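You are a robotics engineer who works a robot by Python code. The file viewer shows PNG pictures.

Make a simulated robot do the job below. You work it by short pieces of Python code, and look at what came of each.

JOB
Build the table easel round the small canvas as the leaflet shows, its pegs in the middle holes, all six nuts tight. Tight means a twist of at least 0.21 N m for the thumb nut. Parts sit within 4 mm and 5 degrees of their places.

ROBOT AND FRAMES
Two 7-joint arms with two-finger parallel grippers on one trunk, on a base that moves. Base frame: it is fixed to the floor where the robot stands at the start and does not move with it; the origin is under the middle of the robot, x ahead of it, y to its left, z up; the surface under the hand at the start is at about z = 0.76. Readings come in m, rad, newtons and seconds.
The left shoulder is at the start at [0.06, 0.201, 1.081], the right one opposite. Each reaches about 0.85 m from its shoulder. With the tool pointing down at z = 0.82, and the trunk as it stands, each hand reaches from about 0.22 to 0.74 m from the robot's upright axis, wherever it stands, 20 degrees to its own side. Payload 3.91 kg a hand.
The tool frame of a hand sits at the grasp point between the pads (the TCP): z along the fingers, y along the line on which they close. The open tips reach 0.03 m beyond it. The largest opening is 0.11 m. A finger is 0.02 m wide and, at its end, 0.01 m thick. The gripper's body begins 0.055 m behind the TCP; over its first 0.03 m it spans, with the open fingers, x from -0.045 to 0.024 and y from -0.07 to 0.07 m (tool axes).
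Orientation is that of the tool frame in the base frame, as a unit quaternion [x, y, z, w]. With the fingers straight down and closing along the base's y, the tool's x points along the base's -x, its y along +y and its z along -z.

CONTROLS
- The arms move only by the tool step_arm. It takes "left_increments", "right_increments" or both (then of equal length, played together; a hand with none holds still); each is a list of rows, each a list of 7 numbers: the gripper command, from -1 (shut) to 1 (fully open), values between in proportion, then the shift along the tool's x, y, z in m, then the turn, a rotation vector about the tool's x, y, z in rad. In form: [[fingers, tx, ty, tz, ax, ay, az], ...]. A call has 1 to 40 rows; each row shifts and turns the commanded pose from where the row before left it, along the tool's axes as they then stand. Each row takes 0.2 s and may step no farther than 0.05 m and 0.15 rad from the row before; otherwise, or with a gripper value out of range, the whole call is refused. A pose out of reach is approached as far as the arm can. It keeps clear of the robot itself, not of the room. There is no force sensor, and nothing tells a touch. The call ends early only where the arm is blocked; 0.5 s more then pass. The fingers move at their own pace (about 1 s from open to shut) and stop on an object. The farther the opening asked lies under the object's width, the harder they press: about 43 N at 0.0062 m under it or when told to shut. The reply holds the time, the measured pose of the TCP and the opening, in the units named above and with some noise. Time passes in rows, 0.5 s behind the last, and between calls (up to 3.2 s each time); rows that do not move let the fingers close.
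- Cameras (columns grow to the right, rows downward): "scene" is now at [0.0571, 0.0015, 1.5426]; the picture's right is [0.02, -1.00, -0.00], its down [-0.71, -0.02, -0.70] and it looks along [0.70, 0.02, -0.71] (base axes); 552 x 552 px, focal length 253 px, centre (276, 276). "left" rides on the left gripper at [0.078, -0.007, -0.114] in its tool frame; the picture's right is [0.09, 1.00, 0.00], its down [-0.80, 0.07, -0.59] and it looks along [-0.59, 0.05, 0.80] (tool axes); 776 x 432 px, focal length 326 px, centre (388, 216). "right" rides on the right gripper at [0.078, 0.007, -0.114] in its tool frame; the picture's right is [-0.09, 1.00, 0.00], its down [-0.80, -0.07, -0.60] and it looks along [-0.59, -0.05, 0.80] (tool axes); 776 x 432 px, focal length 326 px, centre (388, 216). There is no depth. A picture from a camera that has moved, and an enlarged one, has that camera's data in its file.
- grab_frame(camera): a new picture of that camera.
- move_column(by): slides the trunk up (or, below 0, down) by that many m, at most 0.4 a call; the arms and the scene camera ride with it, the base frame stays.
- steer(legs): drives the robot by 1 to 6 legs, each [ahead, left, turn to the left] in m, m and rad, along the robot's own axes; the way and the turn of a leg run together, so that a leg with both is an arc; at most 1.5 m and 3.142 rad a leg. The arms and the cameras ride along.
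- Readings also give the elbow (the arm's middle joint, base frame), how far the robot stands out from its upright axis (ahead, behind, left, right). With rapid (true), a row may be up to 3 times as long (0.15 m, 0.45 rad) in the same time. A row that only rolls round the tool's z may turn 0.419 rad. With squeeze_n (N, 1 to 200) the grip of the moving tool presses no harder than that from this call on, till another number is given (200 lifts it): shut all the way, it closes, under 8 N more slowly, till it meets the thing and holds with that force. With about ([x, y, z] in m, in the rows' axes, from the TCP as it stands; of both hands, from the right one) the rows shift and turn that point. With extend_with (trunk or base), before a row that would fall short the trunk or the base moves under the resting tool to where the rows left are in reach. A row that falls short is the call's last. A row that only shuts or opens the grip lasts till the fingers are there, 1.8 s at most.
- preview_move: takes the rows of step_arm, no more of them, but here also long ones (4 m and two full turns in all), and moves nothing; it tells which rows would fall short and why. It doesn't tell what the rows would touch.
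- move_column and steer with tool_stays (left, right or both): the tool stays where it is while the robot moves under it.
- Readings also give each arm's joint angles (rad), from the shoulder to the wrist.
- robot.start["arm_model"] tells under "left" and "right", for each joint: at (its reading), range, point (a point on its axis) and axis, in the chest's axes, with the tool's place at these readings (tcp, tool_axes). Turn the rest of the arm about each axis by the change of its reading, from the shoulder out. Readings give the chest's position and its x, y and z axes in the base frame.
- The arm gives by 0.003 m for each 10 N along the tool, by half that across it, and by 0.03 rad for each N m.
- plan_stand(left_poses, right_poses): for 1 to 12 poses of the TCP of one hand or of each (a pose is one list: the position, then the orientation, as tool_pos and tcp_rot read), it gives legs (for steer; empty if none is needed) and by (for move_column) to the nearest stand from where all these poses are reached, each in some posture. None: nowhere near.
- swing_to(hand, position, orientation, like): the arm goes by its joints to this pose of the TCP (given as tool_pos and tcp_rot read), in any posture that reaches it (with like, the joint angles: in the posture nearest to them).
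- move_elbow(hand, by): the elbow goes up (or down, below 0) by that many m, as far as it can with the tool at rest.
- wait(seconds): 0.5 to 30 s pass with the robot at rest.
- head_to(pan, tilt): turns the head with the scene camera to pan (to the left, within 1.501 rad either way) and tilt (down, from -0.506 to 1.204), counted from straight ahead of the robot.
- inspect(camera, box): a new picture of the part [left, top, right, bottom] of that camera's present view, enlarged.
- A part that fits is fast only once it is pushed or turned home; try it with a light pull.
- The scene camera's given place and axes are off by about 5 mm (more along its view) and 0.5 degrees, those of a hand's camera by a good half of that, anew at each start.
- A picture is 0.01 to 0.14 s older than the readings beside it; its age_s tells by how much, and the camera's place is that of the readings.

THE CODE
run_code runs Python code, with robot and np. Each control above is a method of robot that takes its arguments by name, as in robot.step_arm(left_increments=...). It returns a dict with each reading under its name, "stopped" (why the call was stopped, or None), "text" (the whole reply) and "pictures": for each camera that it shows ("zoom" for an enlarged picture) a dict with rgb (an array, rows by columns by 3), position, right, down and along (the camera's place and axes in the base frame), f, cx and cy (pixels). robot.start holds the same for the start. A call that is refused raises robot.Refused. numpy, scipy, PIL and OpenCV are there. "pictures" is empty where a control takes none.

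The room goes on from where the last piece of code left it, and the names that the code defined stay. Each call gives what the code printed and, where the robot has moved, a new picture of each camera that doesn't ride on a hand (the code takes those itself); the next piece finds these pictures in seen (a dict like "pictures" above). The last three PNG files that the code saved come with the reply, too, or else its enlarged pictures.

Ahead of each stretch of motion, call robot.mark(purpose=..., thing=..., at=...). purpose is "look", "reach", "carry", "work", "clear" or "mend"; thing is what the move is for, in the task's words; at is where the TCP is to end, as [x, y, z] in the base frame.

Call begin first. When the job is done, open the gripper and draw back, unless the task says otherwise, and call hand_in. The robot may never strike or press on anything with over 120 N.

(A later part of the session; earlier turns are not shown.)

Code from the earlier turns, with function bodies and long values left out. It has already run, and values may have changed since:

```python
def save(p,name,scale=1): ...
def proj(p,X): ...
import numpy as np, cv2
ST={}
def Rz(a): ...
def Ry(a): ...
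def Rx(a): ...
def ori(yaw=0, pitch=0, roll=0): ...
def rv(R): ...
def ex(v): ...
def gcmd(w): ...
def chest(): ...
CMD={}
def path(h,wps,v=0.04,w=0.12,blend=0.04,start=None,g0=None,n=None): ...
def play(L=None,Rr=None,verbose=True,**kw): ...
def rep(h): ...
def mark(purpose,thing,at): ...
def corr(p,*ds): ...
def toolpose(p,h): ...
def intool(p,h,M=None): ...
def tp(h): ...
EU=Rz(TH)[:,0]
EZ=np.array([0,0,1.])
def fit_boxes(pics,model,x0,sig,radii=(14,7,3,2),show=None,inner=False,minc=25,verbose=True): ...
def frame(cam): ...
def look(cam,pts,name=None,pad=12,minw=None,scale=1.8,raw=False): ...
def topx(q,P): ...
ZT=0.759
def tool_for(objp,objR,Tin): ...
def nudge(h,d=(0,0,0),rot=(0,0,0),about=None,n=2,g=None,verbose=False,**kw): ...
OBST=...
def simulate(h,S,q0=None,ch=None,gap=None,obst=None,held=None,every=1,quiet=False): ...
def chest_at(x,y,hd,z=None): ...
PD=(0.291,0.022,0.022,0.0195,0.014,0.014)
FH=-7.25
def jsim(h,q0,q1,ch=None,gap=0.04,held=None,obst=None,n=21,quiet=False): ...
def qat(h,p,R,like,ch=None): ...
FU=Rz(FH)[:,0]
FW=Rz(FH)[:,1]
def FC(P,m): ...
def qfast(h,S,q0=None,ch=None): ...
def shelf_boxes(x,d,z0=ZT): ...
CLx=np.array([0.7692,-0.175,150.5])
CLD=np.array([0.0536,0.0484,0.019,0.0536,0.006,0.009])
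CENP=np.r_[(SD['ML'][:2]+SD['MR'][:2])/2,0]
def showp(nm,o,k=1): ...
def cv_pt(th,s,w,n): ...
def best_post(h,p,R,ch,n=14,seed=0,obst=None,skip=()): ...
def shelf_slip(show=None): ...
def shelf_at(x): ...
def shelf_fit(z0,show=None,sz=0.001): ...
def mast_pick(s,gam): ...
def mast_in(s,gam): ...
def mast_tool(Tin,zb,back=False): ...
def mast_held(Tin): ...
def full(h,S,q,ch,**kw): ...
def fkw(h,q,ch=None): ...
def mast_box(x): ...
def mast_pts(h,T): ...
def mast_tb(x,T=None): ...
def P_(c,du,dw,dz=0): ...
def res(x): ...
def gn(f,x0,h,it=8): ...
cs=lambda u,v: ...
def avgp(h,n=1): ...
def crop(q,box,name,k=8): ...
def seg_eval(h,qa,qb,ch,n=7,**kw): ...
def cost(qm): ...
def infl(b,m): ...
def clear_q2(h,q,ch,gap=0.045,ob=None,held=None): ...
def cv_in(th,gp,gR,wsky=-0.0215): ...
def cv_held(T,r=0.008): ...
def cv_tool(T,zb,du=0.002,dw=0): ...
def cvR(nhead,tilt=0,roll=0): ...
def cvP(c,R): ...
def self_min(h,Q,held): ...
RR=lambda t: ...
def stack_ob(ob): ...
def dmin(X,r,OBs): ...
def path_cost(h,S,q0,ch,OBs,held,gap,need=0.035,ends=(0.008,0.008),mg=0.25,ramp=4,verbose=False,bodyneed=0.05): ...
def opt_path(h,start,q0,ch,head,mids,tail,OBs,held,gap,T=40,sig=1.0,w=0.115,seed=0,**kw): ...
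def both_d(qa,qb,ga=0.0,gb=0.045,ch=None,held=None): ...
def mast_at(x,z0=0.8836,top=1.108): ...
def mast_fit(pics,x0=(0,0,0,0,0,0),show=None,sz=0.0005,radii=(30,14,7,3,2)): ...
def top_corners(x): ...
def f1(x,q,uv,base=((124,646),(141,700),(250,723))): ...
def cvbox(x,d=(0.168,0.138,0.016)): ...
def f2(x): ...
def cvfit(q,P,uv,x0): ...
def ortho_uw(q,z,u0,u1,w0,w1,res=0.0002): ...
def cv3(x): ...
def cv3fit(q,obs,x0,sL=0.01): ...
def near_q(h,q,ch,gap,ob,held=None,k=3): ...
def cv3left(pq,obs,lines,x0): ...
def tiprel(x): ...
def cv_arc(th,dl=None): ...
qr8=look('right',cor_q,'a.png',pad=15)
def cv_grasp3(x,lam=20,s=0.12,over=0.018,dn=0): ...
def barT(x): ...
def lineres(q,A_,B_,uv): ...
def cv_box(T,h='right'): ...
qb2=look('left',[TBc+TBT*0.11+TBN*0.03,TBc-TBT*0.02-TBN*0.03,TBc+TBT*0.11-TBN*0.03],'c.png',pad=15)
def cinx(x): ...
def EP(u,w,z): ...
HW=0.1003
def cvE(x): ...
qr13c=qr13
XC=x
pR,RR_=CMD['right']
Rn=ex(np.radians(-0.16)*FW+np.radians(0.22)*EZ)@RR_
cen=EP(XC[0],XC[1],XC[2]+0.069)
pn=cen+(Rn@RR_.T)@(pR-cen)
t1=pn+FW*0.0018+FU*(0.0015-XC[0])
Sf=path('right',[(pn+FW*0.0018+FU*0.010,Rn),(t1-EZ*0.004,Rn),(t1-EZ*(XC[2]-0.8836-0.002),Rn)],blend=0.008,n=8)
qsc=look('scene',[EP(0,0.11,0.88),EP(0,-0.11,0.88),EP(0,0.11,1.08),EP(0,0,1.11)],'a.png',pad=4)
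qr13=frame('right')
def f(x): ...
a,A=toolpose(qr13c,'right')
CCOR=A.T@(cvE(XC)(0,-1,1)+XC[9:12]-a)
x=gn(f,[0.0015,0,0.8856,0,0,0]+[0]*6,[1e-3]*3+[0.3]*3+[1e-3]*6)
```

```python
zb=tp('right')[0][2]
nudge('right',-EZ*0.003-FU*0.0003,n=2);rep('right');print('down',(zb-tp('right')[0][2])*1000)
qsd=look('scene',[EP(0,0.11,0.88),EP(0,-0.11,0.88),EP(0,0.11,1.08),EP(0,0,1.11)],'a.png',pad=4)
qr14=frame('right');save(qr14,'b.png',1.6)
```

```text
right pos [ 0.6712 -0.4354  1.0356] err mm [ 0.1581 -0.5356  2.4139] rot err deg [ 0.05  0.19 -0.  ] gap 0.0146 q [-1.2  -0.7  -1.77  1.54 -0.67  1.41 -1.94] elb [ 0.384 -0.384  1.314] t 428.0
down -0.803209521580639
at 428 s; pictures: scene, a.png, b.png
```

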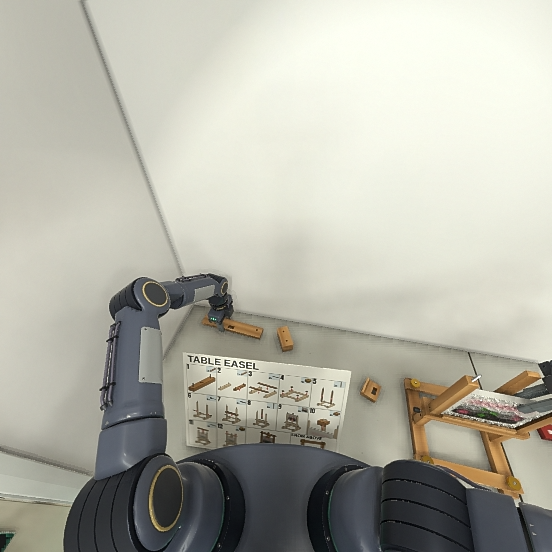

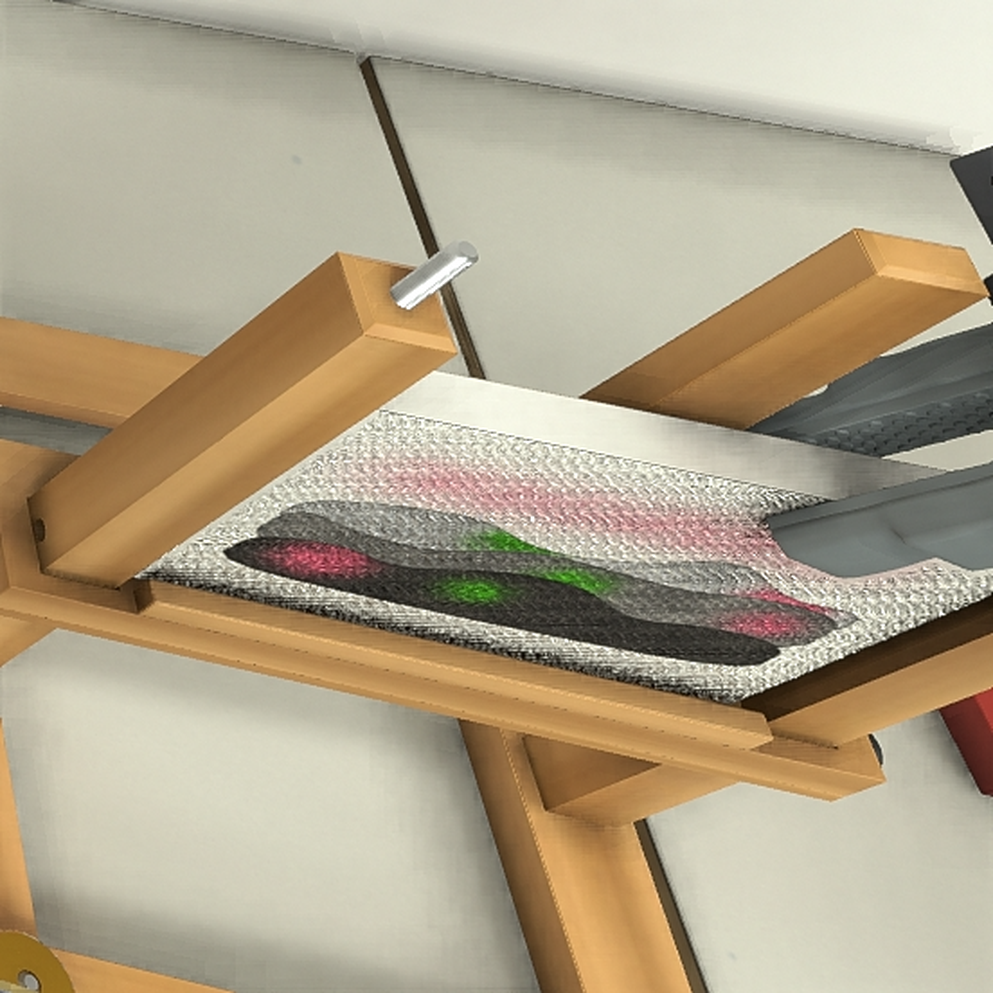

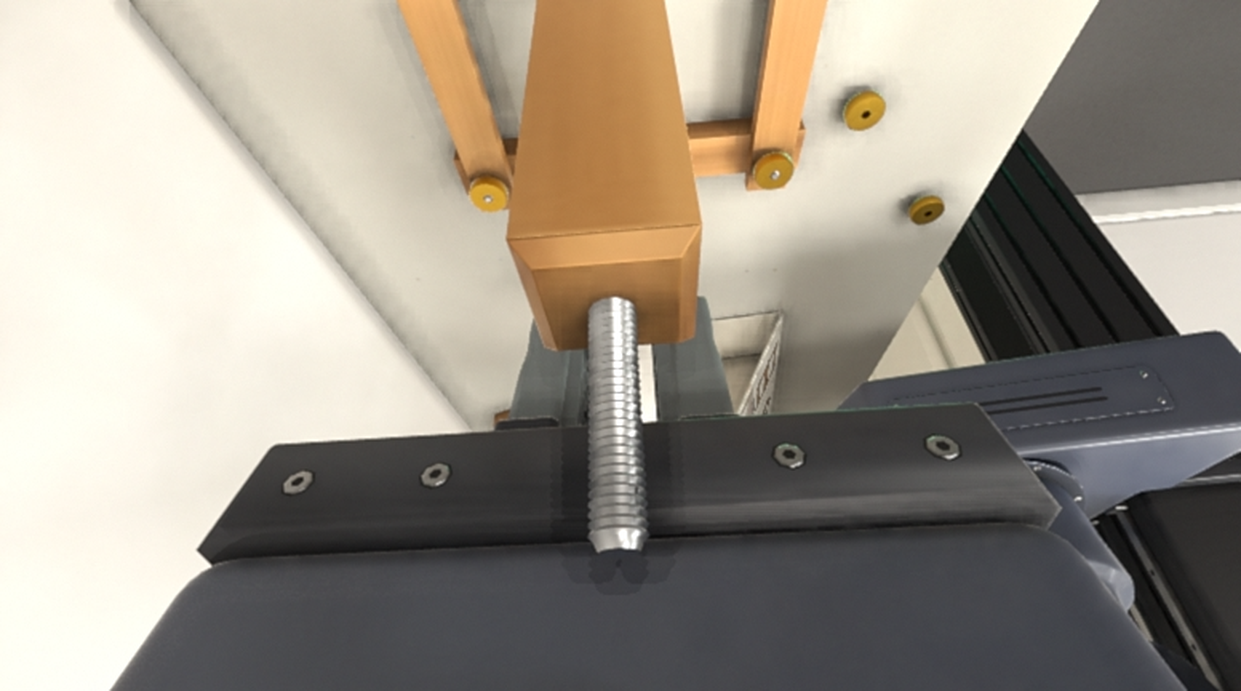

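```python
print(CLx,CLD)
qcl=look('scene',[np.r_[CLx[:2],ZT]+[a,b,0.01] for a in(-0.045,0.045) for b in(-0.045,0.045)],None,pad=4)
CLx2=fit_boxes([qcl],lambda x:shelf_boxes(x,CLD),list(CLx),[0.003,0.003,2],inner=True,show='a.png');print(CLx2)
def cl_pick(gam,yl=-0.019,zl=0.0015,x=None):
    """tip's lower corner at local y=yl, height zl"""
    x=CLx2 if x is None else x;Rb=Rz(x[2]);R=ori(x[2]-90,-gam);c=np.array([x[0],x[1],ZT+0.0005])
    return c+Rb@[0,yl,zl]+R[:,0]*0.0095-R[:,2]*0.03,R
def cl_in(pk,x=None):
    x=CLx2 if x is None else x;Rb=Rz(x[2]);c=np.array([x[0],x[1],ZT+0.0005])+Rb@[0,0.0125,CLD[2]]
    return pk[1].T@(c-pk[0]),pk[1].T@Rb   # origin: centre of the hole's mouth on the lip's face
def cl_tool(T,z,u=0.0177,w=-0.0006,lean=0):
    Rf=Rz(FH)@Ry(lean)@np.array([[0,1,0],[1,0,0],[0,0,-1.]]).T;return tool_for(EP(u,w,z),Rf,T)
chC=chest_at(0.11,-0.30,-8);ch=chest()
OBST['canvas']=(EP(0.002,0,0.953),Rz(FH),np.array([0.008,0.084,0.0693]))
for gam in(55,62):
    pk=cl_pick(gam);T=cl_in(pk);print('gam',gam,pk[0].round(3))
    showp('pick',best_post('right',*pk,ch,n=40,skip=('clamp',)),6)
    for z in(1.115,1.025):
        f_=cl_tool(T,z);print('  z',z,f_[0].round(3),f_[1][:,2].round(2),f_[1][:,0].round(2));showp('place',best_post('right',*f_,chC,n=40),6)
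```

```text
[  0.7692  -0.175  150.5   ] [0.0536 0.0484 0.019  0.0536 0.006  0.009 ]
fit n [108] med px [0.19]
[  0.7673  -0.1767 150.3566]
gam 55 [ 0.786 -0.144  0.786]
   pick 1.2 [-0.    1.43 -0.04  1.41 -1.01  1.38 -0.09] elb [ 0.78 -0.09  1.19] leaflet 66 mg 0.63
   pick 1.2 [-0.24  1.48 -0.38  1.41 -0.66  1.18 -0.27] elb [ 0.77 -0.01  1.2 ] leaflet 62 mg 0.58
   pick 1.2 [-0.21  1.47 -0.33  1.41 -0.72  1.21 -0.24] elb [ 0.77 -0.02  1.2 ] leaflet 63 mg 0.59
   pick 1.2 [ 0.09  1.43  0.08  1.41 -1.12  1.46 -0.04] elb [ 0.78 -0.12  1.18] leaflet 65 mg 0.54
   pick 1.2 [-0.1   1.44 -0.18  1.41 -0.88  1.29 -0.15] elb [ 0.78 -0.06  1.2 ] leaflet 67 mg 0.62
   pick 1.2 [-0.22  1.47 -0.35  1.41 -0.7   1.2  -0.26] elb [ 0.77 -0.02  1.2 ] leaflet 63 mg 0.59
  z 1.115 [ 0.641 -0.393  1.108] [ 0.81 -0.1   0.57] [ 0.57 -0.07 -0.82]
   place 0.81 [0.43 1.66 0.91 1.85 2.22 1.68 1.79] elb [ 0.43 -0.67  1.07] chest 138 mg 0.32
   place 0.78 [0.5  1.75 0.99 1.85 2.14 1.59 1.73] elb [ 0.41 -0.67  1.03] chest 136 mg 0.31
   place 0.68 [-1.    1.5  -0.73  1.85  0.88 -1.73  0.26] elb [ 0.36 -0.28  1.26] chest 59 mg 0.27
   place 0.64 [0.38 1.6  0.85 1.85 2.29 1.75 1.85] elb [ 0.43 -0.66  1.09] chest 138 mg 0.26
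   place 0.62 [ 0.38  1.59  0.84  1.85 -0.85 -1.76 -1.29] elb [ 0.44 -0.66  1.09] chest 139 mg 0.25
   place 0.44 [-0.9   1.42 -0.61  1.85  0.76 -1.83  0.17] elb [ 0.38 -0.31  1.28] chest 79 mg 0.17
  z 1.025 [ 0.641 -0.393  1.018] [ 0.81 -0.1   0.57] [ 0.57 -0.07 -0.82]
   place 0.47 [ 0.52  1.87  0.83  1.68 -1.14 -1.65 -1.25] elb [ 0.4  -0.66  0.99] fr3 83 mg 0.19
   place 0.47 [0.52 1.87 0.83 1.68 2.   1.65 1.89] elb [ 0.4  -0.66  0.99] fr3 83 mg 0.19
   place 0.41 [0.54 1.9  0.85 1.68 1.98 1.62 1.88] elb [ 0.4  -0.66  0.99] fr3 83 mg 0.16
   place 0.35 [0.56 1.92 0.88 1.68 1.95 1.59 1.86] elb [ 0.39 -0.66  0.98] fr3 83 mg 0.14
   place 0.27 [-0.82  1.68 -0.58  1.68  0.86 -1.9   0.22] elb [ 0.4  -0.3   1.19] chest 34 mg 0.11
   place 0.23 [ 0.29  1.68  0.59  1.68 -0.84 -1.92 -1.07] elb [ 0.45 -0.63  1.08] fr3 83 mg 0.09
gam 62 [ 0.788 -0.141  0.783]
   pick 1.05 [-0.23  1.56 -0.36  1.31 -0.68  1.33 -0.26] elb [ 0.77 -0.01  1.17] holder 53 mg 0.5
   pick 1.05 [-0.11  1.53 -0.19  1.31 -0.87  1.43 -0.17] elb [ 0.78 -0.05  1.17] holder 53 mg 0.53
   pick 1.05 [ 0.04  1.51  0.04  1.31 -1.08  1.57 -0.07] elb [ 0.79 -0.1   1.16] holder 53 mg 0.44
   pick 1.05 [-0.03  1.52 -0.08  1.31 -0.97  1.49 -0.12] elb [ 0.78 -0.07  1.16] holder 53 mg 0.51
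   pick 1.03 [-0.25  1.57 -0.39  1.31 -0.65  1.32 -0.28] elb [ 0.77 -0.    1.17] leaflet 52 mg 0.49
   pick 1.02 [-0.26  1.57 -0.4   1.31 -0.64  1.31 -0.29] elb [0.77 0.   1.17] leaflet 51 mg 0.49
  z 1.115 [ 0.638 -0.393  1.11 ] [ 0.88 -0.11  0.47] [ 0.47 -0.06 -0.88]
   place 0.92 [-1.03  1.41 -0.71  1.93  0.82 -1.64  0.23] elb [ 0.34 -0.28  1.29] head 60 mg 0.37
   place 0.8 [0.5  1.74 1.04 1.93 2.28 1.58 1.64] elb [ 0.41 -0.68  1.04] chest 122 mg 0.32
   place 0.73 [0.41 1.6  0.92 1.93 2.4  1.71 1.77] elb [ 0.43 -0.67  1.09] chest 122 mg 0.29
   place 0.68 [-0.92  1.33 -0.58  1.93  0.72 -1.74  0.13] elb [ 0.37 -0.32  1.31] chest 80 mg 0.27
   place 0.63 [-0.9   1.32 -0.55  1.93  0.69 -1.76  0.11] elb [ 0.37 -0.33  1.31] chest 84 mg 0.25
   place 0.6 [0.55 1.82 1.1  1.93 2.22 1.5  1.58] elb [ 0.4  -0.68  1.01] chest 123 mg 0.24
  z 1.025 [ 0.638 -0.393  1.02 ] [ 0.88 -0.11  0.47] [ 0.47 -0.06 -0.88]
   place 0.71 [ 0.46  1.78  0.78  1.78 -0.93 -1.72 -1.26] elb [ 0.42 -0.66  1.03] fr3 112 mg 0.28
   place 0.58 [0.51 1.83 0.83 1.78 2.16 1.66 1.84] elb [ 0.41 -0.67  1.01] fr3 112 mg 0.23
   place 0.51 [0.53 1.86 0.86 1.78 2.12 1.62 1.81] elb [ 0.4  -0.67  1.  ] fr3 112 mg 0.2
   place 0.47 [-0.85  1.6  -0.55  1.78  0.81 -1.82  0.2 ] elb [ 0.39 -0.3   1.22] chest 48 mg 0.19
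   place 0.42 [-0.95  1.67 -0.66  1.78  0.94 -1.71  0.3 ] elb [ 0.37 -0.27  1.2 ] chest 21 mg 0.3
   place 0.36 [0.58 1.92 0.91 1.78 2.06 1.55 1.77] elb [ 0.39 -0.67  0.98] fr3 112 mg 0.14
at 428 s; pictures: a.png
```

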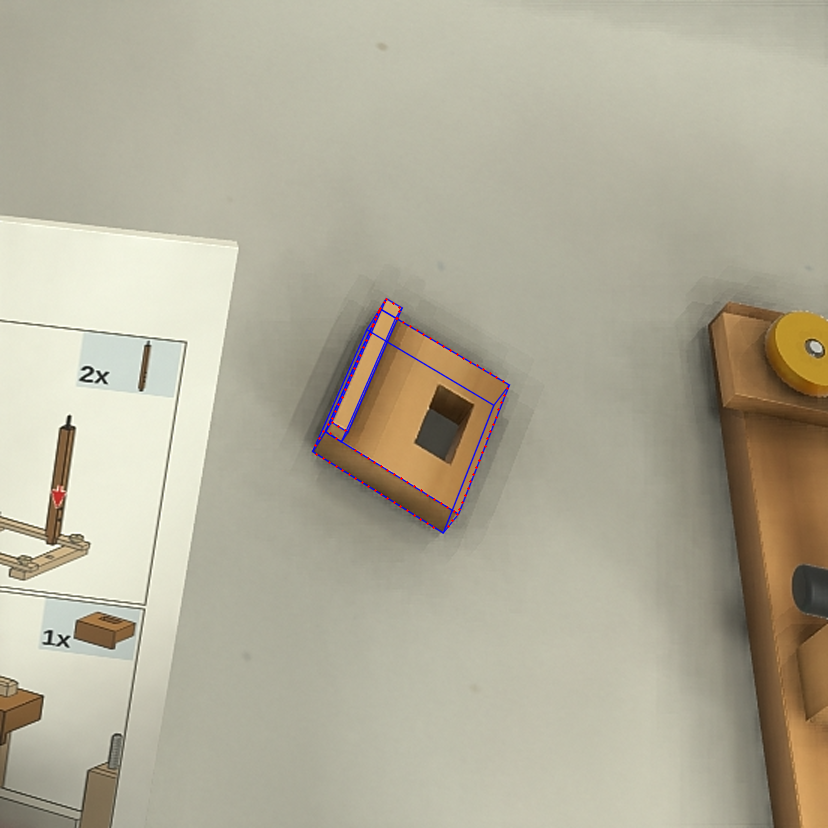

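```python
GAM=62;pk=cl_pick(GAM,yl=-0.016);TCL=cl_in(pk)
OBST['clamp']=(np.r_[CLx2[:2],ZT+0.014],Rz(CLx2[2]),np.array([0.0268,0.0242,0.014]))
OBST['mast0']=(EP(0.0177,-0.0006,0.988),Rz(FH),np.array([0.0055,0.012,0.122]))
qR=np.array(ST['right_joint angles']);pR,RR_=CMD['right']
print(near_q('right',qR,ch,0.042,{k:v for k,v in OBST.items() if k!='canvas'},k=6))
up=(pR+EZ*0.125,RR_)
Su=path('right',[(pR+EZ*0.03-RR_[:,2]*0.01,RR_),up]);qu=full('right',Su,qR,ch,gap=0.042)
prk=(pk[0]-pk[1][:,2]*0.04+EZ*0.02,pk[1])
for like in([-0.1,1.5,-0.19,1.31,-0.87,1.43,-0.17],[-0.3,1.55,-0.45,1.31,-0.6,1.3,-0.3],[0.1,1.5,0.1,1.31,-1.1,1.57,-0.07]):
    qp=qat('right',*prk,like,ch);print(qp.round(2));jsim('right',qu,qp,ch,gap=0.075);print(np.round(seg_eval('right',qu,qp,ch,ob=OBST)[1:],3))
```

```text
{'hand-mast0': 7, 'hand-mast': 8, 'hand-studMR': 8, 'hand-postR': 13, 'arm-studMR': 76, 'arm-mast0': 100}
right n 6 ik err 0.0 q end [-1.15 -0.53 -1.61  1.37 -0.52  1.67 -1.96] min margin [1.04 0.77 0.81 1.12 2.19 0.34 1.04] elb [ 0.392 -0.349  1.363] | near: {'hand-postR': (18, 0), 'hand-mast': (9, 0), 'hand-studMR': (11, 0), 'hand-canvas': (13, 0), 'hand-mast0': (9, 0)}
      alt end [-1.15 -0.53 -1.61  1.37 -0.52  1.67 -1.96] max dq [0.02 0.05 0.04 0.05 0.04 0.07 0.01]
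[-0.17  1.46 -0.15  1.3  -0.83  1.52 -0.2 ]
right swing mid [ 0.839 -0.263  1.261] zmin 0.822 | near: {'arm-wallB': (4, 15), 'hand-wallB': (18, 15), 'hand-table': (42, 20), 'hand-clamp': (33, 20), 'hand-mast': (26, 0), 'hand-mast0': (31, 0)}
[0.246 0.    0.816]
[-0.34  1.51 -0.42  1.3  -0.57  1.39 -0.35]
right swing mid [ 0.845 -0.251  1.258] zmin 0.822 | near: {'arm-wallB': (8, 15), 'hand-wallB': (19, 15), 'hand-table': (42, 20), 'hand-clamp': (33, 20), 'hand-mast': (26, 0), 'hand-mast0': (31, 0)}
[0.253 0.    0.817]
[ 0.01  1.46  0.12  1.3  -1.07  1.68 -0.08]
right swing mid [ 0.834 -0.27   1.262] zmin 0.822 | near: {'arm-wallB': (1, 15), 'hand-wallB': (19, 15), 'hand-table': (42, 20), 'hand-clamp': (33, 20), 'hand-mast': (26, 0), 'hand-mast0': (31, 0)}
[0.241 0.    0.818]
at 428 s; pictures: none, as the robot has not moved
```

```python
OBs=stack_ob([v for k,v in OBST.items() if k in('leaflet','prop','wallB','table','postL','postR','studML','studMR','mast','mast0','shelf2','pegML','holder','canvas','nutRL','fr1','fr2','clamp')])
RI=lambda t:ex(t*rv(prk[1]@up[1].T))@up[1]
mids=[(np.array([0.70,-0.30,1.17]),RI(0.25)),(np.array([0.77,-0.19,1.02]),RI(0.6))]
MC=opt_path('right',up,qu,ch,[],mids,[prk],OBs,None,0.075,T=25,sig=1.0,ends=(0.025,0.03),need=0.05,w=0.125)
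S=path('right',MC+[prk],start=up,w=0.125);qp=full('right',S,qu,ch,gap=0.075)
Q,E=qfast('right',S,qu,ch)
for i in range(0,len(S),2): print(S[i][0].round(2),S[i][1][:,2].round(2),Q[i+1].round(2),E[i].round(2))
```

```text
evals 265 cost 51.6 -> 16.9
n 22 clear [ 26  33  52  80  89 105 113 110 109 113 116  96  75  61  58  59  61  64  67  59  38  30] body 59.0 margin 0.34 q end [-0.59  1.7  -0.86  1.3  -0.06  1.29 -0.68]
right n 22 ik err 0.0 q end [-0.59  1.71 -0.86  1.3  -0.06  1.29 -0.68] min margin [1.12 0.35 0.97 0.95 2.36 0.33 1.06] elb [0.713 0.11  1.164] | near: {'arm-leaflet': (29, 21), 'hand-table': (42, 21), 'hand-clamp': (33, 21), 'hand-mast': (26, 0), 'hand-mast0': (31, 0)}
      alt end [-0.59  1.7  -0.86  1.3  -0.06  1.29 -0.68] max dq [0.07 0.14 0.13 0.08 0.06 0.07 0.1 ]
[ 0.67 -0.42  1.16] [ 0.03  0.33 -0.94] [-1.13 -0.51 -1.59  1.39 -0.5   1.66 -1.94] [ 0.39 -0.34  1.37]
[ 0.68 -0.36  1.19] [-0.02  0.3  -0.95] [-1.04 -0.37 -1.46  1.52 -0.4   1.64 -1.83] [ 0.4  -0.31  1.4 ]
[ 0.7  -0.29  1.21] [-0.08  0.27 -0.96] [-0.92 -0.24 -1.22  1.61 -0.31  1.66 -1.68] [ 0.41 -0.27  1.43]
[ 0.71 -0.24  1.22] [-0.13  0.19 -0.97] [-0.91 -0.11 -1.1   1.66 -0.27  1.63 -1.5 ] [ 0.43 -0.24  1.45]
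[ 0.74 -0.21  1.19] [-0.19  0.01 -0.98] [-0.89  0.15 -1.14  1.7  -0.23  1.49 -1.39] [ 0.48 -0.17  1.47]
[ 0.77 -0.19  1.15] [-0.27 -0.16 -0.95] [-0.82  0.44 -1.12  1.68 -0.16  1.42 -1.26] [ 0.55 -0.1   1.47]
[ 0.8  -0.16  1.12] [-0.37 -0.32 -0.88] [-0.76  0.71 -1.08  1.6  -0.11  1.43 -1.1 ] [ 0.6  -0.03  1.44]
[ 0.81 -0.15  1.06] [-0.42 -0.45 -0.79] [-0.72  0.94 -1.03  1.58 -0.08  1.37 -0.98] [0.65 0.01 1.39]
[ 0.81 -0.14  0.98] [-0.44 -0.57 -0.7 ] [-0.68  1.18 -0.96  1.58 -0.07  1.26 -0.89] [0.68 0.06 1.33]
[ 0.81 -0.12  0.9 ] [-0.44 -0.67 -0.59] [-0.64  1.43 -0.9   1.49 -0.06  1.23 -0.78] [0.7  0.09 1.25]
[ 0.8  -0.11  0.83] [-0.44 -0.76 -0.49] [-0.6   1.66 -0.86  1.33 -0.06  1.27 -0.69] [0.71 0.11 1.18]
at 428 s; pictures: none, as the robot has not moved
```

```python
_pc=path_cost
def path_cost(h,S,q0,ch,OBs,held,gap,qend=None,qw=30,**kw):
    c_=_pc(h,S,q0,ch,OBs,held,gap,**kw);q_=path_cost.q
    if qend is not None: c_+=qw*sum((q_[k]-v)**2 for k,v in qend.items())
    return c_
MC=opt_path('right',up,qu,ch,[],MC,[prk],OBs,None,0.075,T=40,sig=1.3,ends=(0.025,0.03),need=0.05,w=0.125,qend={2:-0.25})
S=path('right',MC+[prk],start=up,w=0.125);qp=full('right',S,qu,ch,gap=0.075)
Q,E=qfast('right',S,qu,ch)
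for i in range(0,len(S),2): print(S[i][0].round(2),S[i][1][:,2].round(2),Q[i+1].round(2),E[i].round(2))
_c=OBST.pop('clamp');full('right',path('right',[pk],start=prk),qp,ch,gap=0.075);OBST['clamp']=_c
```

```text
evals 394 cost 28.0 -> 20.1
n 23 clear [ 33  51  72  95 112 104  91  83  81  86  97 113 118 101  93  89  75  68  71  78  57  38  33] body 104.0 margin 0.36 q end [-0.34  1.51 -0.41  1.3  -0.58  1.4  -0.34]
right n 23 ik err 0.0 q end [-0.4   1.55 -0.52  1.3  -0.46  1.36 -0.41] min margin [1.14 0.51 0.99 0.86 2.29 0.36 1.06] elb [0.751 0.042 1.196] | near: {'hand-table': (42, 22), 'hand-clamp': (33, 22), 'hand-mast': (33, 0), 'hand-mast0': (37, 0)}
      alt end [-0.34  1.51 -0.41  1.3  -0.58  1.4  -0.34] max dq [0.17 0.14 0.19 0.1  0.11 0.08 0.15]
[ 0.67 -0.43  1.17] [ 0.07  0.34 -0.94] [-1.11 -0.52 -1.58  1.38 -0.49  1.65 -1.94] [ 0.39 -0.34  1.37]
[ 0.69 -0.39  1.21] [ 0.26  0.34 -0.9 ] [-0.84 -0.44 -1.32  1.47 -0.29  1.52 -1.84] [ 0.37 -0.31  1.39]
[ 0.71 -0.35  1.25] [ 0.41  0.28 -0.87] [-0.56 -0.42 -0.97  1.58 -0.22  1.37 -1.65] [ 0.34 -0.28  1.41]
[ 0.73 -0.31  1.23] [ 0.32  0.11 -0.94] [-0.43 -0.31 -0.74  1.71 -0.34  1.27 -1.41] [ 0.36 -0.25  1.43]
[ 0.75 -0.27  1.21] [ 0.17 -0.07 -0.98] [-0.39 -0.15 -0.58  1.78 -0.49  1.26 -1.12] [ 0.41 -0.23  1.45]
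[ 0.77 -0.23  1.18] [ 0.   -0.25 -0.97] [-0.43  0.07 -0.49  1.78 -0.59  1.32 -0.86] [ 0.48 -0.2   1.46]
[ 0.8  -0.19  1.15] [-0.17 -0.4  -0.9 ] [-0.47  0.33 -0.47  1.7  -0.6   1.43 -0.68] [ 0.55 -0.15  1.46]
[ 0.8  -0.16  1.09] [-0.28 -0.51 -0.81] [-0.46  0.57 -0.46  1.69 -0.6   1.41 -0.57] [ 0.61 -0.11  1.44]
[ 0.8  -0.15  1.02] [-0.34 -0.6  -0.73] [-0.43  0.81 -0.45  1.69 -0.6   1.32 -0.47] [ 0.67 -0.07  1.4 ]
[ 0.8  -0.13  0.94] [-0.38 -0.67 -0.63] [-0.4   1.08 -0.43  1.6  -0.6   1.3  -0.39] [ 0.72 -0.03  1.33]
[ 0.8  -0.12  0.86] [-0.42 -0.74 -0.53] [-0.36  1.37 -0.42  1.42 -0.58  1.34 -0.35] [0.75 0.01 1.25]
[ 0.8  -0.11  0.82] [-0.44 -0.77 -0.47] [-0.34  1.51 -0.41  1.3  -0.58  1.4  -0.34] [0.76 0.02 1.2 ]
right n 4 ik err 0.0 q end [-0.34  1.61 -0.54  1.32 -0.48  1.25 -0.38] min margin [1.86 0.45 2.03 1.27 2.38 0.67 2.59] elb [0.759 0.032 1.168] | near: {'arm-leaflet': (43, 3), 'hand-table': (3, 3)}
      alt end [-0.34  1.61 -0.54  1.32 -0.48  1.25 -0.38] max dq [0.02 0.02 0.01 0.01 0.01 0.04 0.01]
at 428 s; pictures: none, as the robot has not moved
```

```python
pR,RR_=CMD['right'];p0=pR+EZ*0.0018
mark('clear','canvas',up[0])
r=play(None,[(p0,RR_,-1),(p0,RR_,gcmd(0.042))])
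qsd=look('scene',[EP(0,0.11,0.88),EP(0,-0.11,0.88),EP(0,0.11,1.08),EP(0,0,1.11)],'a.png',pad=4)
```

```text
right pos [ 0.6713 -0.4355  1.0358] err mm [ 0.2581 -0.6356  0.8139] rot err deg [ 0.12  0.11 -0.01] gap 0.0425 q [-1.2  -0.7  -1.76  1.55 -0.67  1.41 -1.94] elb [ 0.384 -0.383  1.314] t 429.5
Traceback (most recent call last):
  File "code240", line 5, in <module>
    qsd=look('scene',[EP(0,0.11,0.88),EP(0,-0.11,0.88),EP(0,0.11,1.08),EP(0,0,1.11)],'a.png',pad=4)
  File "code15", line 2, in C
    def C(p,cam): return corr(p,MC[cam])
                                ~~^^^^^
TypeError: list indices must be integers or slices, not str
at 430 s; pictures: scene
```

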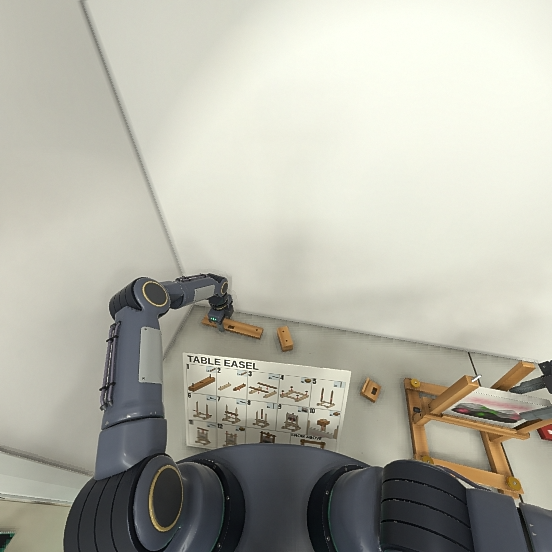

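```python
PATHC=MC
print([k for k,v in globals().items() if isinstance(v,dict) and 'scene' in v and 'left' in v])
MCn={}
for cam,qq in(('scene',qsc),('right',qr8),('left',qb2)):
    raw=qq['raw']
    def f(d):
        p_=corr(raw,d);return np.r_[np.array(p_['position'])-qq['position'],np.array(p_['right'])-qq['right'],np.array(p_['along'])-qq['along']]
    d=gn(f,np.zeros(6),1e-4);MCn[cam]=d;print(cam,(d*1000).round(3),np.abs(f(d)).max(),qq['f']/raw['f'])
```

```text
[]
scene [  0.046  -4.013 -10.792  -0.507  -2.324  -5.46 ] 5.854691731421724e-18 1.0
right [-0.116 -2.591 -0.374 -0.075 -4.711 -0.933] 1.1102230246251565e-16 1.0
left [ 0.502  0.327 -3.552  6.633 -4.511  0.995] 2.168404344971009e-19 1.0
at 430 s; pictures: none, as the robot has not moved
```

```python
MC=MCn;MC_BACKUP={k:v.copy() for k,v in MC.items()}
qsd=look('scene',[EP(0,0.11,0.88),EP(0,-0.11,0.88),EP(0,0.11,1.08),EP(0,0,1.11)],'a.png',pad=4)
print((np.array(qsd['position'])-qsd['raw']['position']).round(5),(np.array(qsc['position'])-qsc['raw']['position']).round(5))
print(np.round(intool(frame('left'),'left')['position'],4))
qr14=frame('right');save(qr14,'b.png',1.6)
```

```text
[-0.0047 -0.0005  0.0105] [-0.0047 -0.0005  0.0105]
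[ 0.0796 -0.0065 -0.1174]
at 430 s; pictures: a.png, b.png
```

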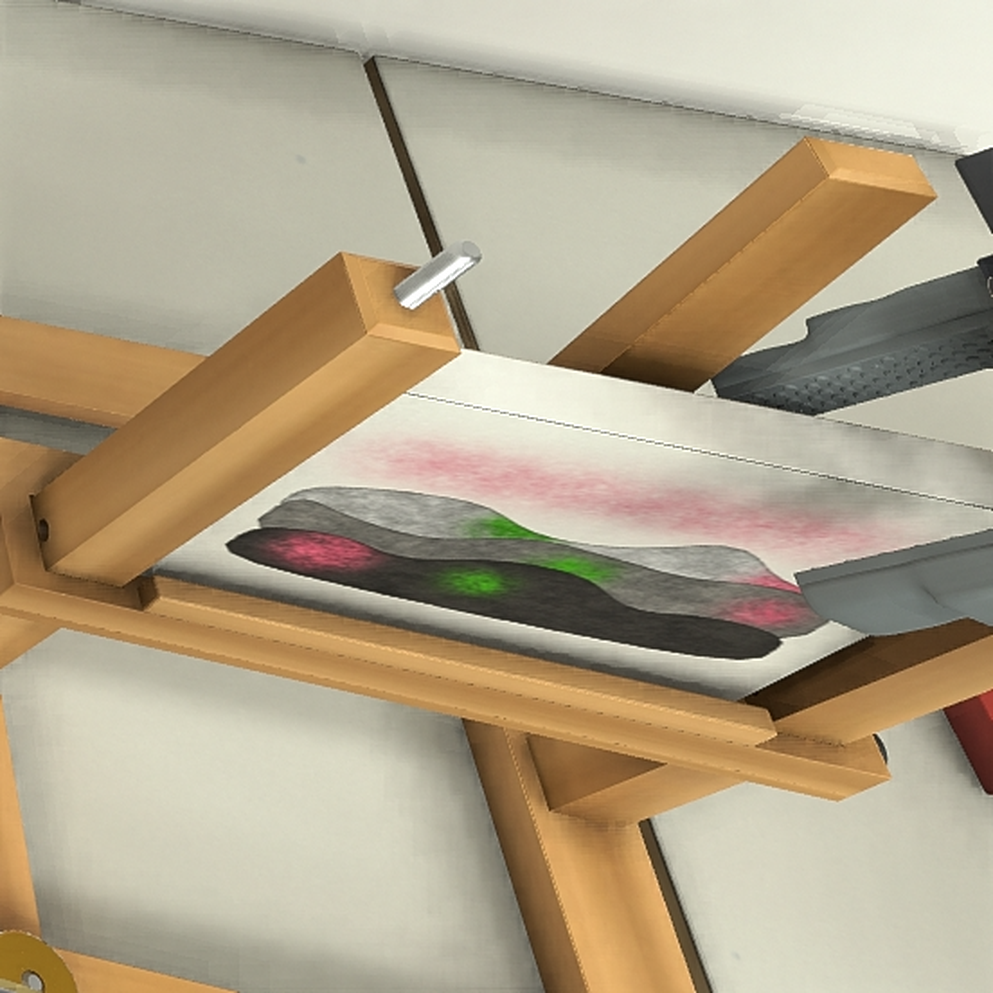

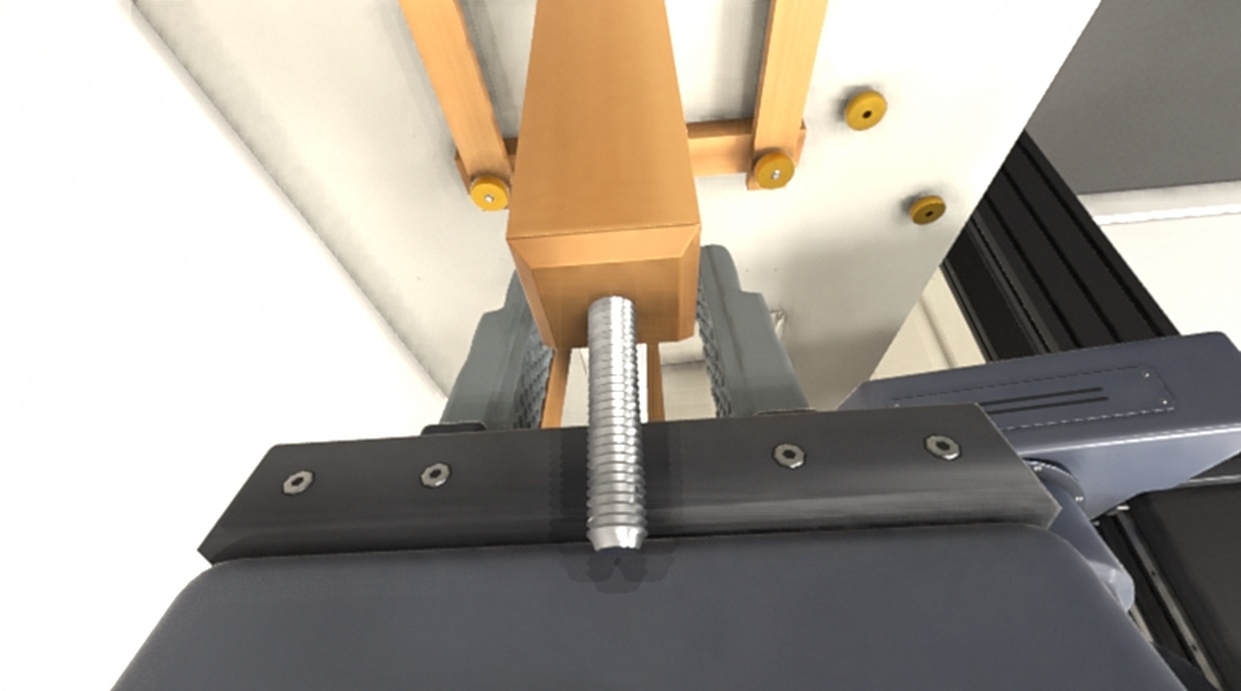

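```python
pR,RR_=CMD['right'];g42=gcmd(0.042);g75=gcmd(0.076)
wp=[(pR+EZ*0.03-RR_[:,2]*0.01,RR_,g42,0.02),(up[0],RR_,g42)]+[(m[0],m[1],g75) for m in PATHC]+[(prk[0],prk[1],g75)]
S=path('right',wp,w=0.125);print(len(S))
c_,R_,d_=mast_at([-0.0006,0.0006,5.8,0,0,0.0015])[0];OBST['mast']=(c_,R_,np.array(d_)/2)
qp=full('right',S,ST['right_joint angles'],chest(),gap=0.045)
mark('reach','clamp block',pk[0])
r=play(None,S)
cb=np.r_[CLx2[:2],ZT]
qk=look('right',[cb+[a,b,z] for a in(-0.035,0.035) for b in(-0.035,0.035) for z in(0,0.03)],'b.png',pad=15)
qse=look('scene',[EP(0,0.11,0.88),EP(0,-0.11,0.88),EP(0,0.11,1.08),EP(0,0,1.11)],'a.png',pad=4)
```

```text
27
right n 27 ik err 0.0 q end [-0.4   1.54 -0.52  1.3  -0.46  1.36 -0.41] min margin [1.05 0.51 0.8  0.86 2.19 0.39 1.05] elb [0.751 0.042 1.196] | near: {'hand-table': (42, 26), 'hand-postR': (17, 0), 'hand-mast': (8, 0), 'hand-studMR': (10, 0), 'hand-canvas': (14, 0), 'hand-mast0': (8, 0), 'hand-clamp': (30, 26)}
      alt end [-0.33  1.51 -0.41  1.3  -0.58  1.4  -0.34] max dq [0.17 0.14 0.19 0.1  0.11 0.08 0.15]
right pos [ 0.8023 -0.1105  0.8237] err mm [-1.2713  2.4485  1.449 ] rot err deg [-0.41 -0.2   0.19] gap 0.0757 q [-0.36  1.51 -0.43  1.31 -0.56  1.38 -0.34] elb [0.76  0.025 1.201] t 435.4
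at 435 s; pictures: scene, b.png, a.png
```

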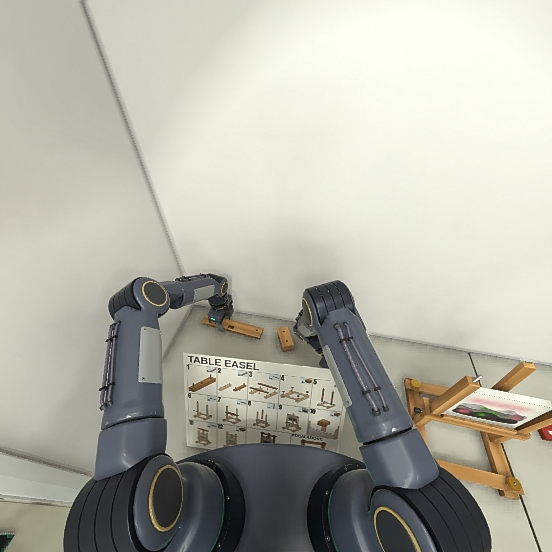

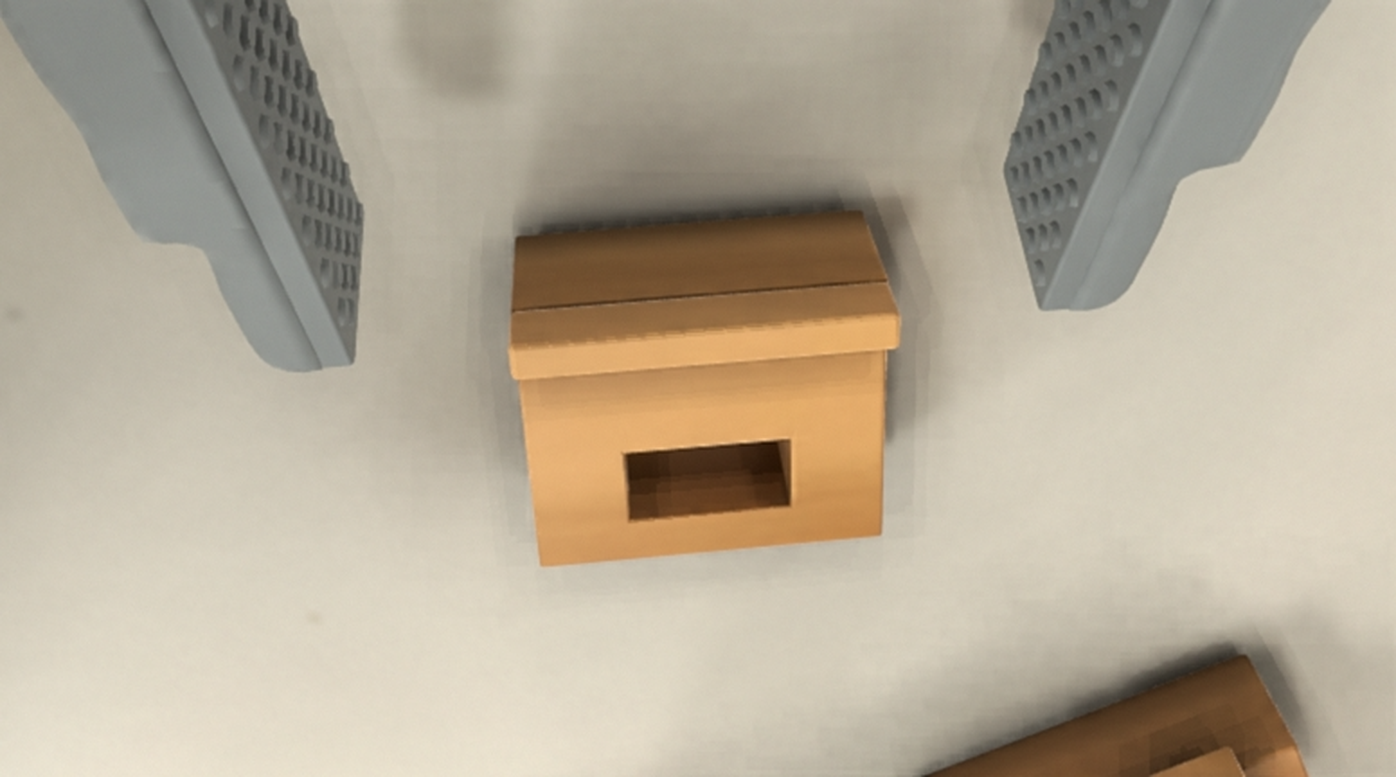

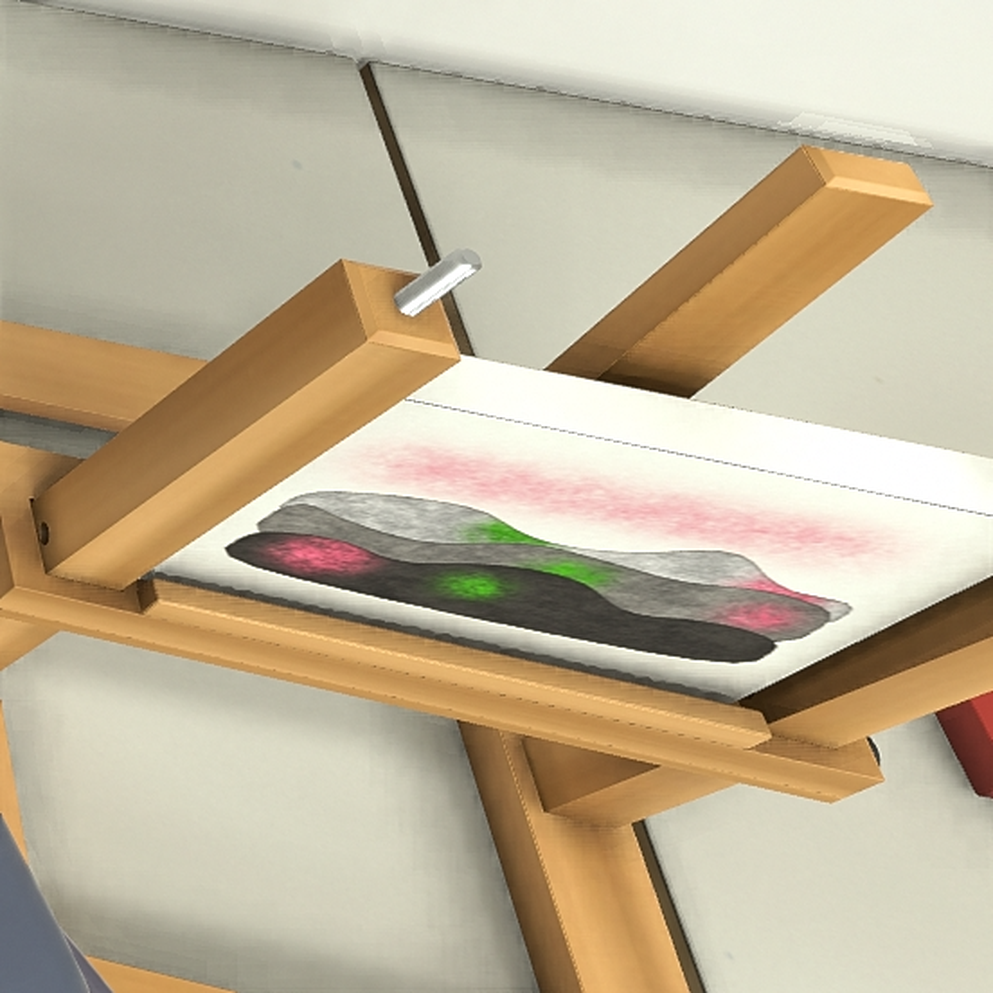

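```python
Rb=Rz(CLx2[2]);sg=1 if topx(qk,cb+Rb@[0.02,0,0.01])[0]>topx(qk,cb-Rb@[0.02,0,-0.01])[0] else -1
def f(x):
    c=x[:3];R=Rz(x[3]);Wd,H,lw,lh,hy,hl,hw=x[4:11];Lh=0.0268;r=[]
    pts=[((-Lh,-Wd/2,0),(516,237)),((Lh,-Wd/2,0),(863,210)),((-Lh,-Wd/2,H),(511,311)),((Lh,-Wd/2,H),(888,281)),((-Lh,-Wd/2,H+lh),(509,345)),((Lh,-Wd/2,H+lh),(899,312)),((-Lh,-Wd/2+lw,H+lh),(512,379)),((Lh,-Wd/2+lw,H+lh),(898,347)),((-Lh,Wd/2,H),(541,567)),((Lh,Wd/2,H),(883,535)),
    ((-hl/2,hy-hw/2,H),(623,452)),((hl/2,hy-hw/2,H),(791,438)),((hl/2,hy+hw/2,H),(792,506)),((-hl/2,hy+hw/2,H),(629,522))]
    for P,uv in pts: r+=list(np.ravel(topx(qk,c+R@(np.array(P)*[sg,1,1])))-uv)
    return np.r_[r,(Wd-0.0484)/0.0003,(H-0.019)/0.0003,(x[2]-0.7602)/0.001]
xk=gn(f,[CLx2[0],CLx2[1],0.76,CLx2[2],0.0484,0.019,0.006,0.009,0.0125,0.0248,0.0132],[1e-3]*3+[0.3]+[1e-3]*7);print(sg,xk.round(4),f(xk).round(1))
# lean of mast and canvas, against the left post
def f(x):
    so=x[6:9];r=[]
    for k,uv in(((1,1,1.0705),(342,259)),((-1,1,1.0705),(366,342)),((-1,-1,1.0705),(460,360)),((-1,1,0.8836),(47,571)),((-1,-1,0.8836),(123,589)),((1,1,0.8836),(34,500))): r+=list(np.ravel(topx(qse,EP(k[0]*0.011,HW+k[1]*0.011,k[2])+so))-uv)
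    xm_=[-0.0006,0.0006,x[0],x[1],0,0.0015-0.002+0.002]
    r+=list(np.ravel([topx(qse,P+so) for P in top_corners(xm_)])-np.ravel([(803,146),(829,188),(933,206)]))
    P=cvE([x[2],x[3],0.8838,x[4],0,x[5]])
    for A1,B1,uvs in(((1,1,1),(1,-1,1),[(462,354),(993,460)]),((-1,1,1),(-1,-1,1),[(406,399),(993,515)]),((-1,-1,0),(-1,-1,1),[(737,703),(993,573)])):
        for uv in uvs: r.append(lineres(qse,P(*A1)+so,P(*B1)+so,uv))
    return np.r_[r,so/0.002,(x[2]-0.0015)/0.0005]
x=gn(f,[5,0,0.002,0,2,0,0,0,0],[0.2,0.2,1e-3,1e-3,0.2,0.2,1e-3,1e-3,1e-3]);print('mast lean',x[:2].round(2),'canvas u,w',(x[2:4]*1000).round(2),'lean,yaw',x[4:6].round(2),(x[6:]*1000).round(1),f(x).round(1))
LEAN=x.copy()
```

```text
-1 [  0.7666  -0.1781   0.7599 150.4164   0.048    0.0194   0.0058   0.008    0.0096   0.0253   0.0135] [-0.6  0.8 -0.9  0.7 -0.2 -0.5 -0.3 -1.2 -0.4 -0.5  0.6  0.1  0.8  0.3  0.7 -0.3  0.   0.3 -1.1  0.7  0.6  0.3  0.3 -0.4  0.3  0.6  0.1 -0.6 -1.3  1.2 -0.3]
mast lean [ 5.96 -0.04] canvas u,w [ 1.76 -2.18] lean,yaw [3.05 0.32] [ 2.3 -2.9 -3.5] [-0.6 -0.5  1.2 -0.6  1.6  0.4  0.   1.  -2.1 -0.7 -0.8  0.   0.8  1.6 -2.4 -2.   1.7  0.2  1.4 -0.3 -1.1  0.2  0.3 -0.3  1.1 -1.5 -1.7  0.5]
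at 435 s; pictures: none, as the robot has not moved
```

```python
CLx3=np.array([xk[0],xk[1],xk[3]]);CLD=(0.0536,0.048,0.0194,0.0536,0.0058,0.008);HY=0.0096
def cl_in(pk,x=None):
    x=CLx3 if x is None else x;Rb=Rz(x[2]);c=np.array([x[0],x[1],0.7599])+Rb@[0,HY,CLD[2]]
    return pk[1].T@(c-pk[0]),pk[1].T@Rb
pk=cl_pick(GAM,yl=-0.016,zl=0.0022,x=CLx3);TCL=cl_in(pk);print(pk[0],TCL[0])
S=path('right',[(pk[0]-pk[1][:,2]*0.012+EZ*0.003,pk[1]),pk],blend=0.01,n=4)
r=play(None,S)
qk2=look('right',[cb+[a,b,z] for a in(-0.035,0.035) for b in(-0.035,0.035) for z in(0,0.03)],'a.png',pad=15)
```

```text
[ 0.7853 -0.145   0.7842] [ 0.0181 -0.      0.0443]
right pos [ 0.787  -0.1453  0.7844] err mm [ 1.6631 -0.2859  0.2279] rot err deg [-0.13 -0.1  -0.07] gap 0.0757 q [-0.29  1.57 -0.46  1.34 -0.58  1.27 -0.32] elb [0.764 0.013 1.174] t 437.3
at 437 s; pictures: scene, a.png
```

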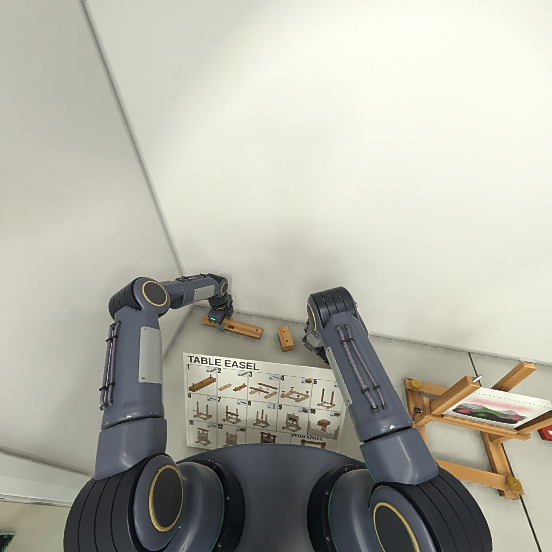

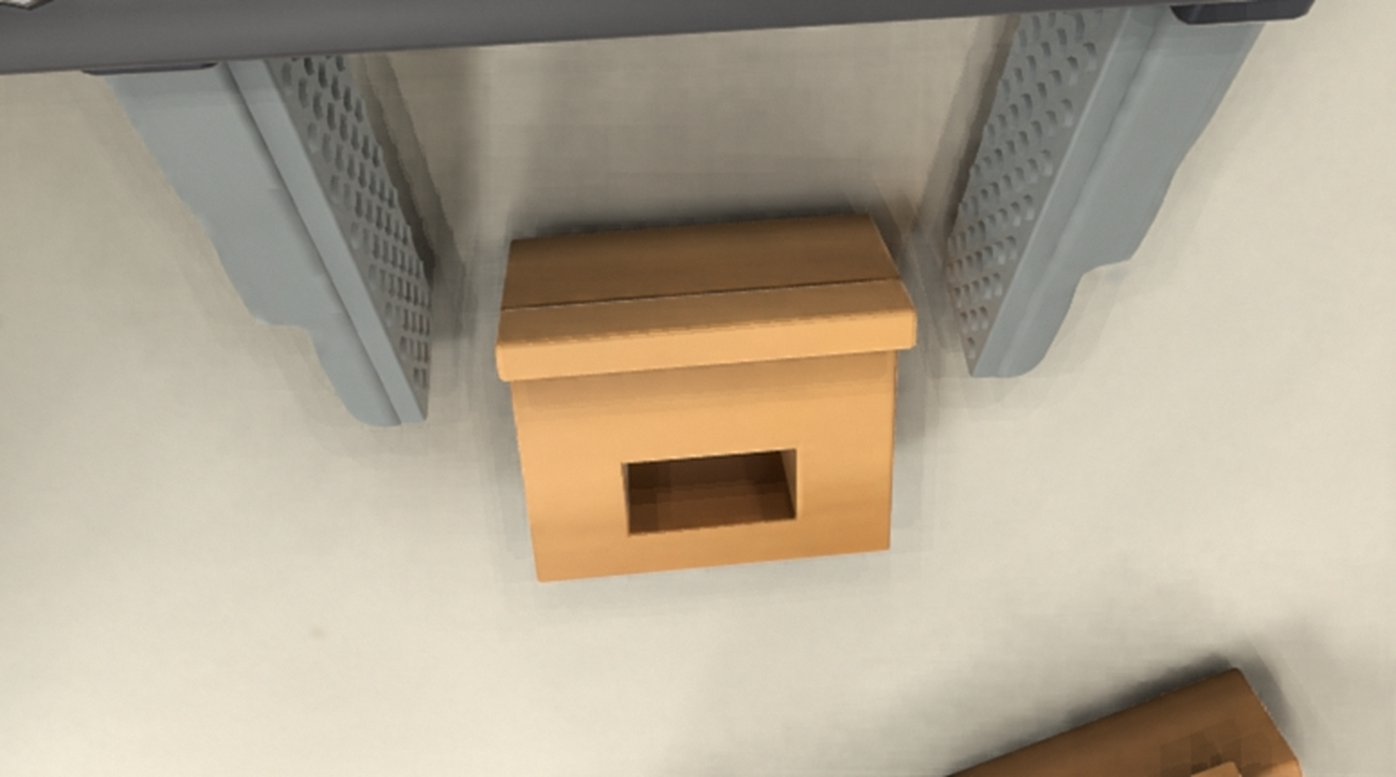

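```python
r=play(None,[(pk[0],pk[1],-1)],squeeze_n=32)
mark('carry','clamp block',cl_tool(TCL,1.025)[0])
pL,RL=CMD['left']
SR=path('right',[(pk[0]+EZ*0.03,pk[1],-1)],n=4,blend=0)
SL=[(pL,RL,-1)]+path('left',[(pL+EZ*0.03-EU*0.008,RL,-1)],n=3,blend=0)
r=play(SL,SR,squeeze_n=34)
a,A=tp('right');hc=a+A@TCL[0]
qk3=look('right',[hc+[a_,b_,z] for a_ in(-0.035,0.035) for b_ in(-0.035,0.035) for z in(-0.02,0.01)],'a.png',pad=15)
a,A=tp('left')
qb3=look('left',[a+A@[x_,y_,0.02] for x_ in(-0.045,0.072) for y_ in(-0.035,0.035)],'b.png',pad=10)
```

```text
right pos [ 0.7865 -0.1449  0.7846] err mm [1.1631 0.1141 0.4279] rot err deg [-0.34  0.07 -0.03] gap 0.0534 q [-0.29  1.57 -0.46  1.34 -0.59  1.27 -0.31] elb [0.762 0.015 1.176] t 439.0
left pos [0.9685 0.3595 0.8221] err mm [-0.2866  1.5428  1.4   ] rot err deg [0.   0.   0.02] gap 0.0432 q [ 0.23  1.25  0.25  1.08 -0.77  0.92 -1.47] elb [0.729 0.43  1.218] t 440.4
right pos [ 0.7856 -0.1454  0.8139] err mm [ 0.2631 -0.3859 -0.2721] rot err deg [-0.05 -0.24 -0.09] gap 0.0535 q [-0.32  1.49 -0.46  1.41 -0.59  1.28 -0.32] elb [0.761 0.01  1.201] t 440.4
at 440 s; pictures: scene, a.png, b.png
```

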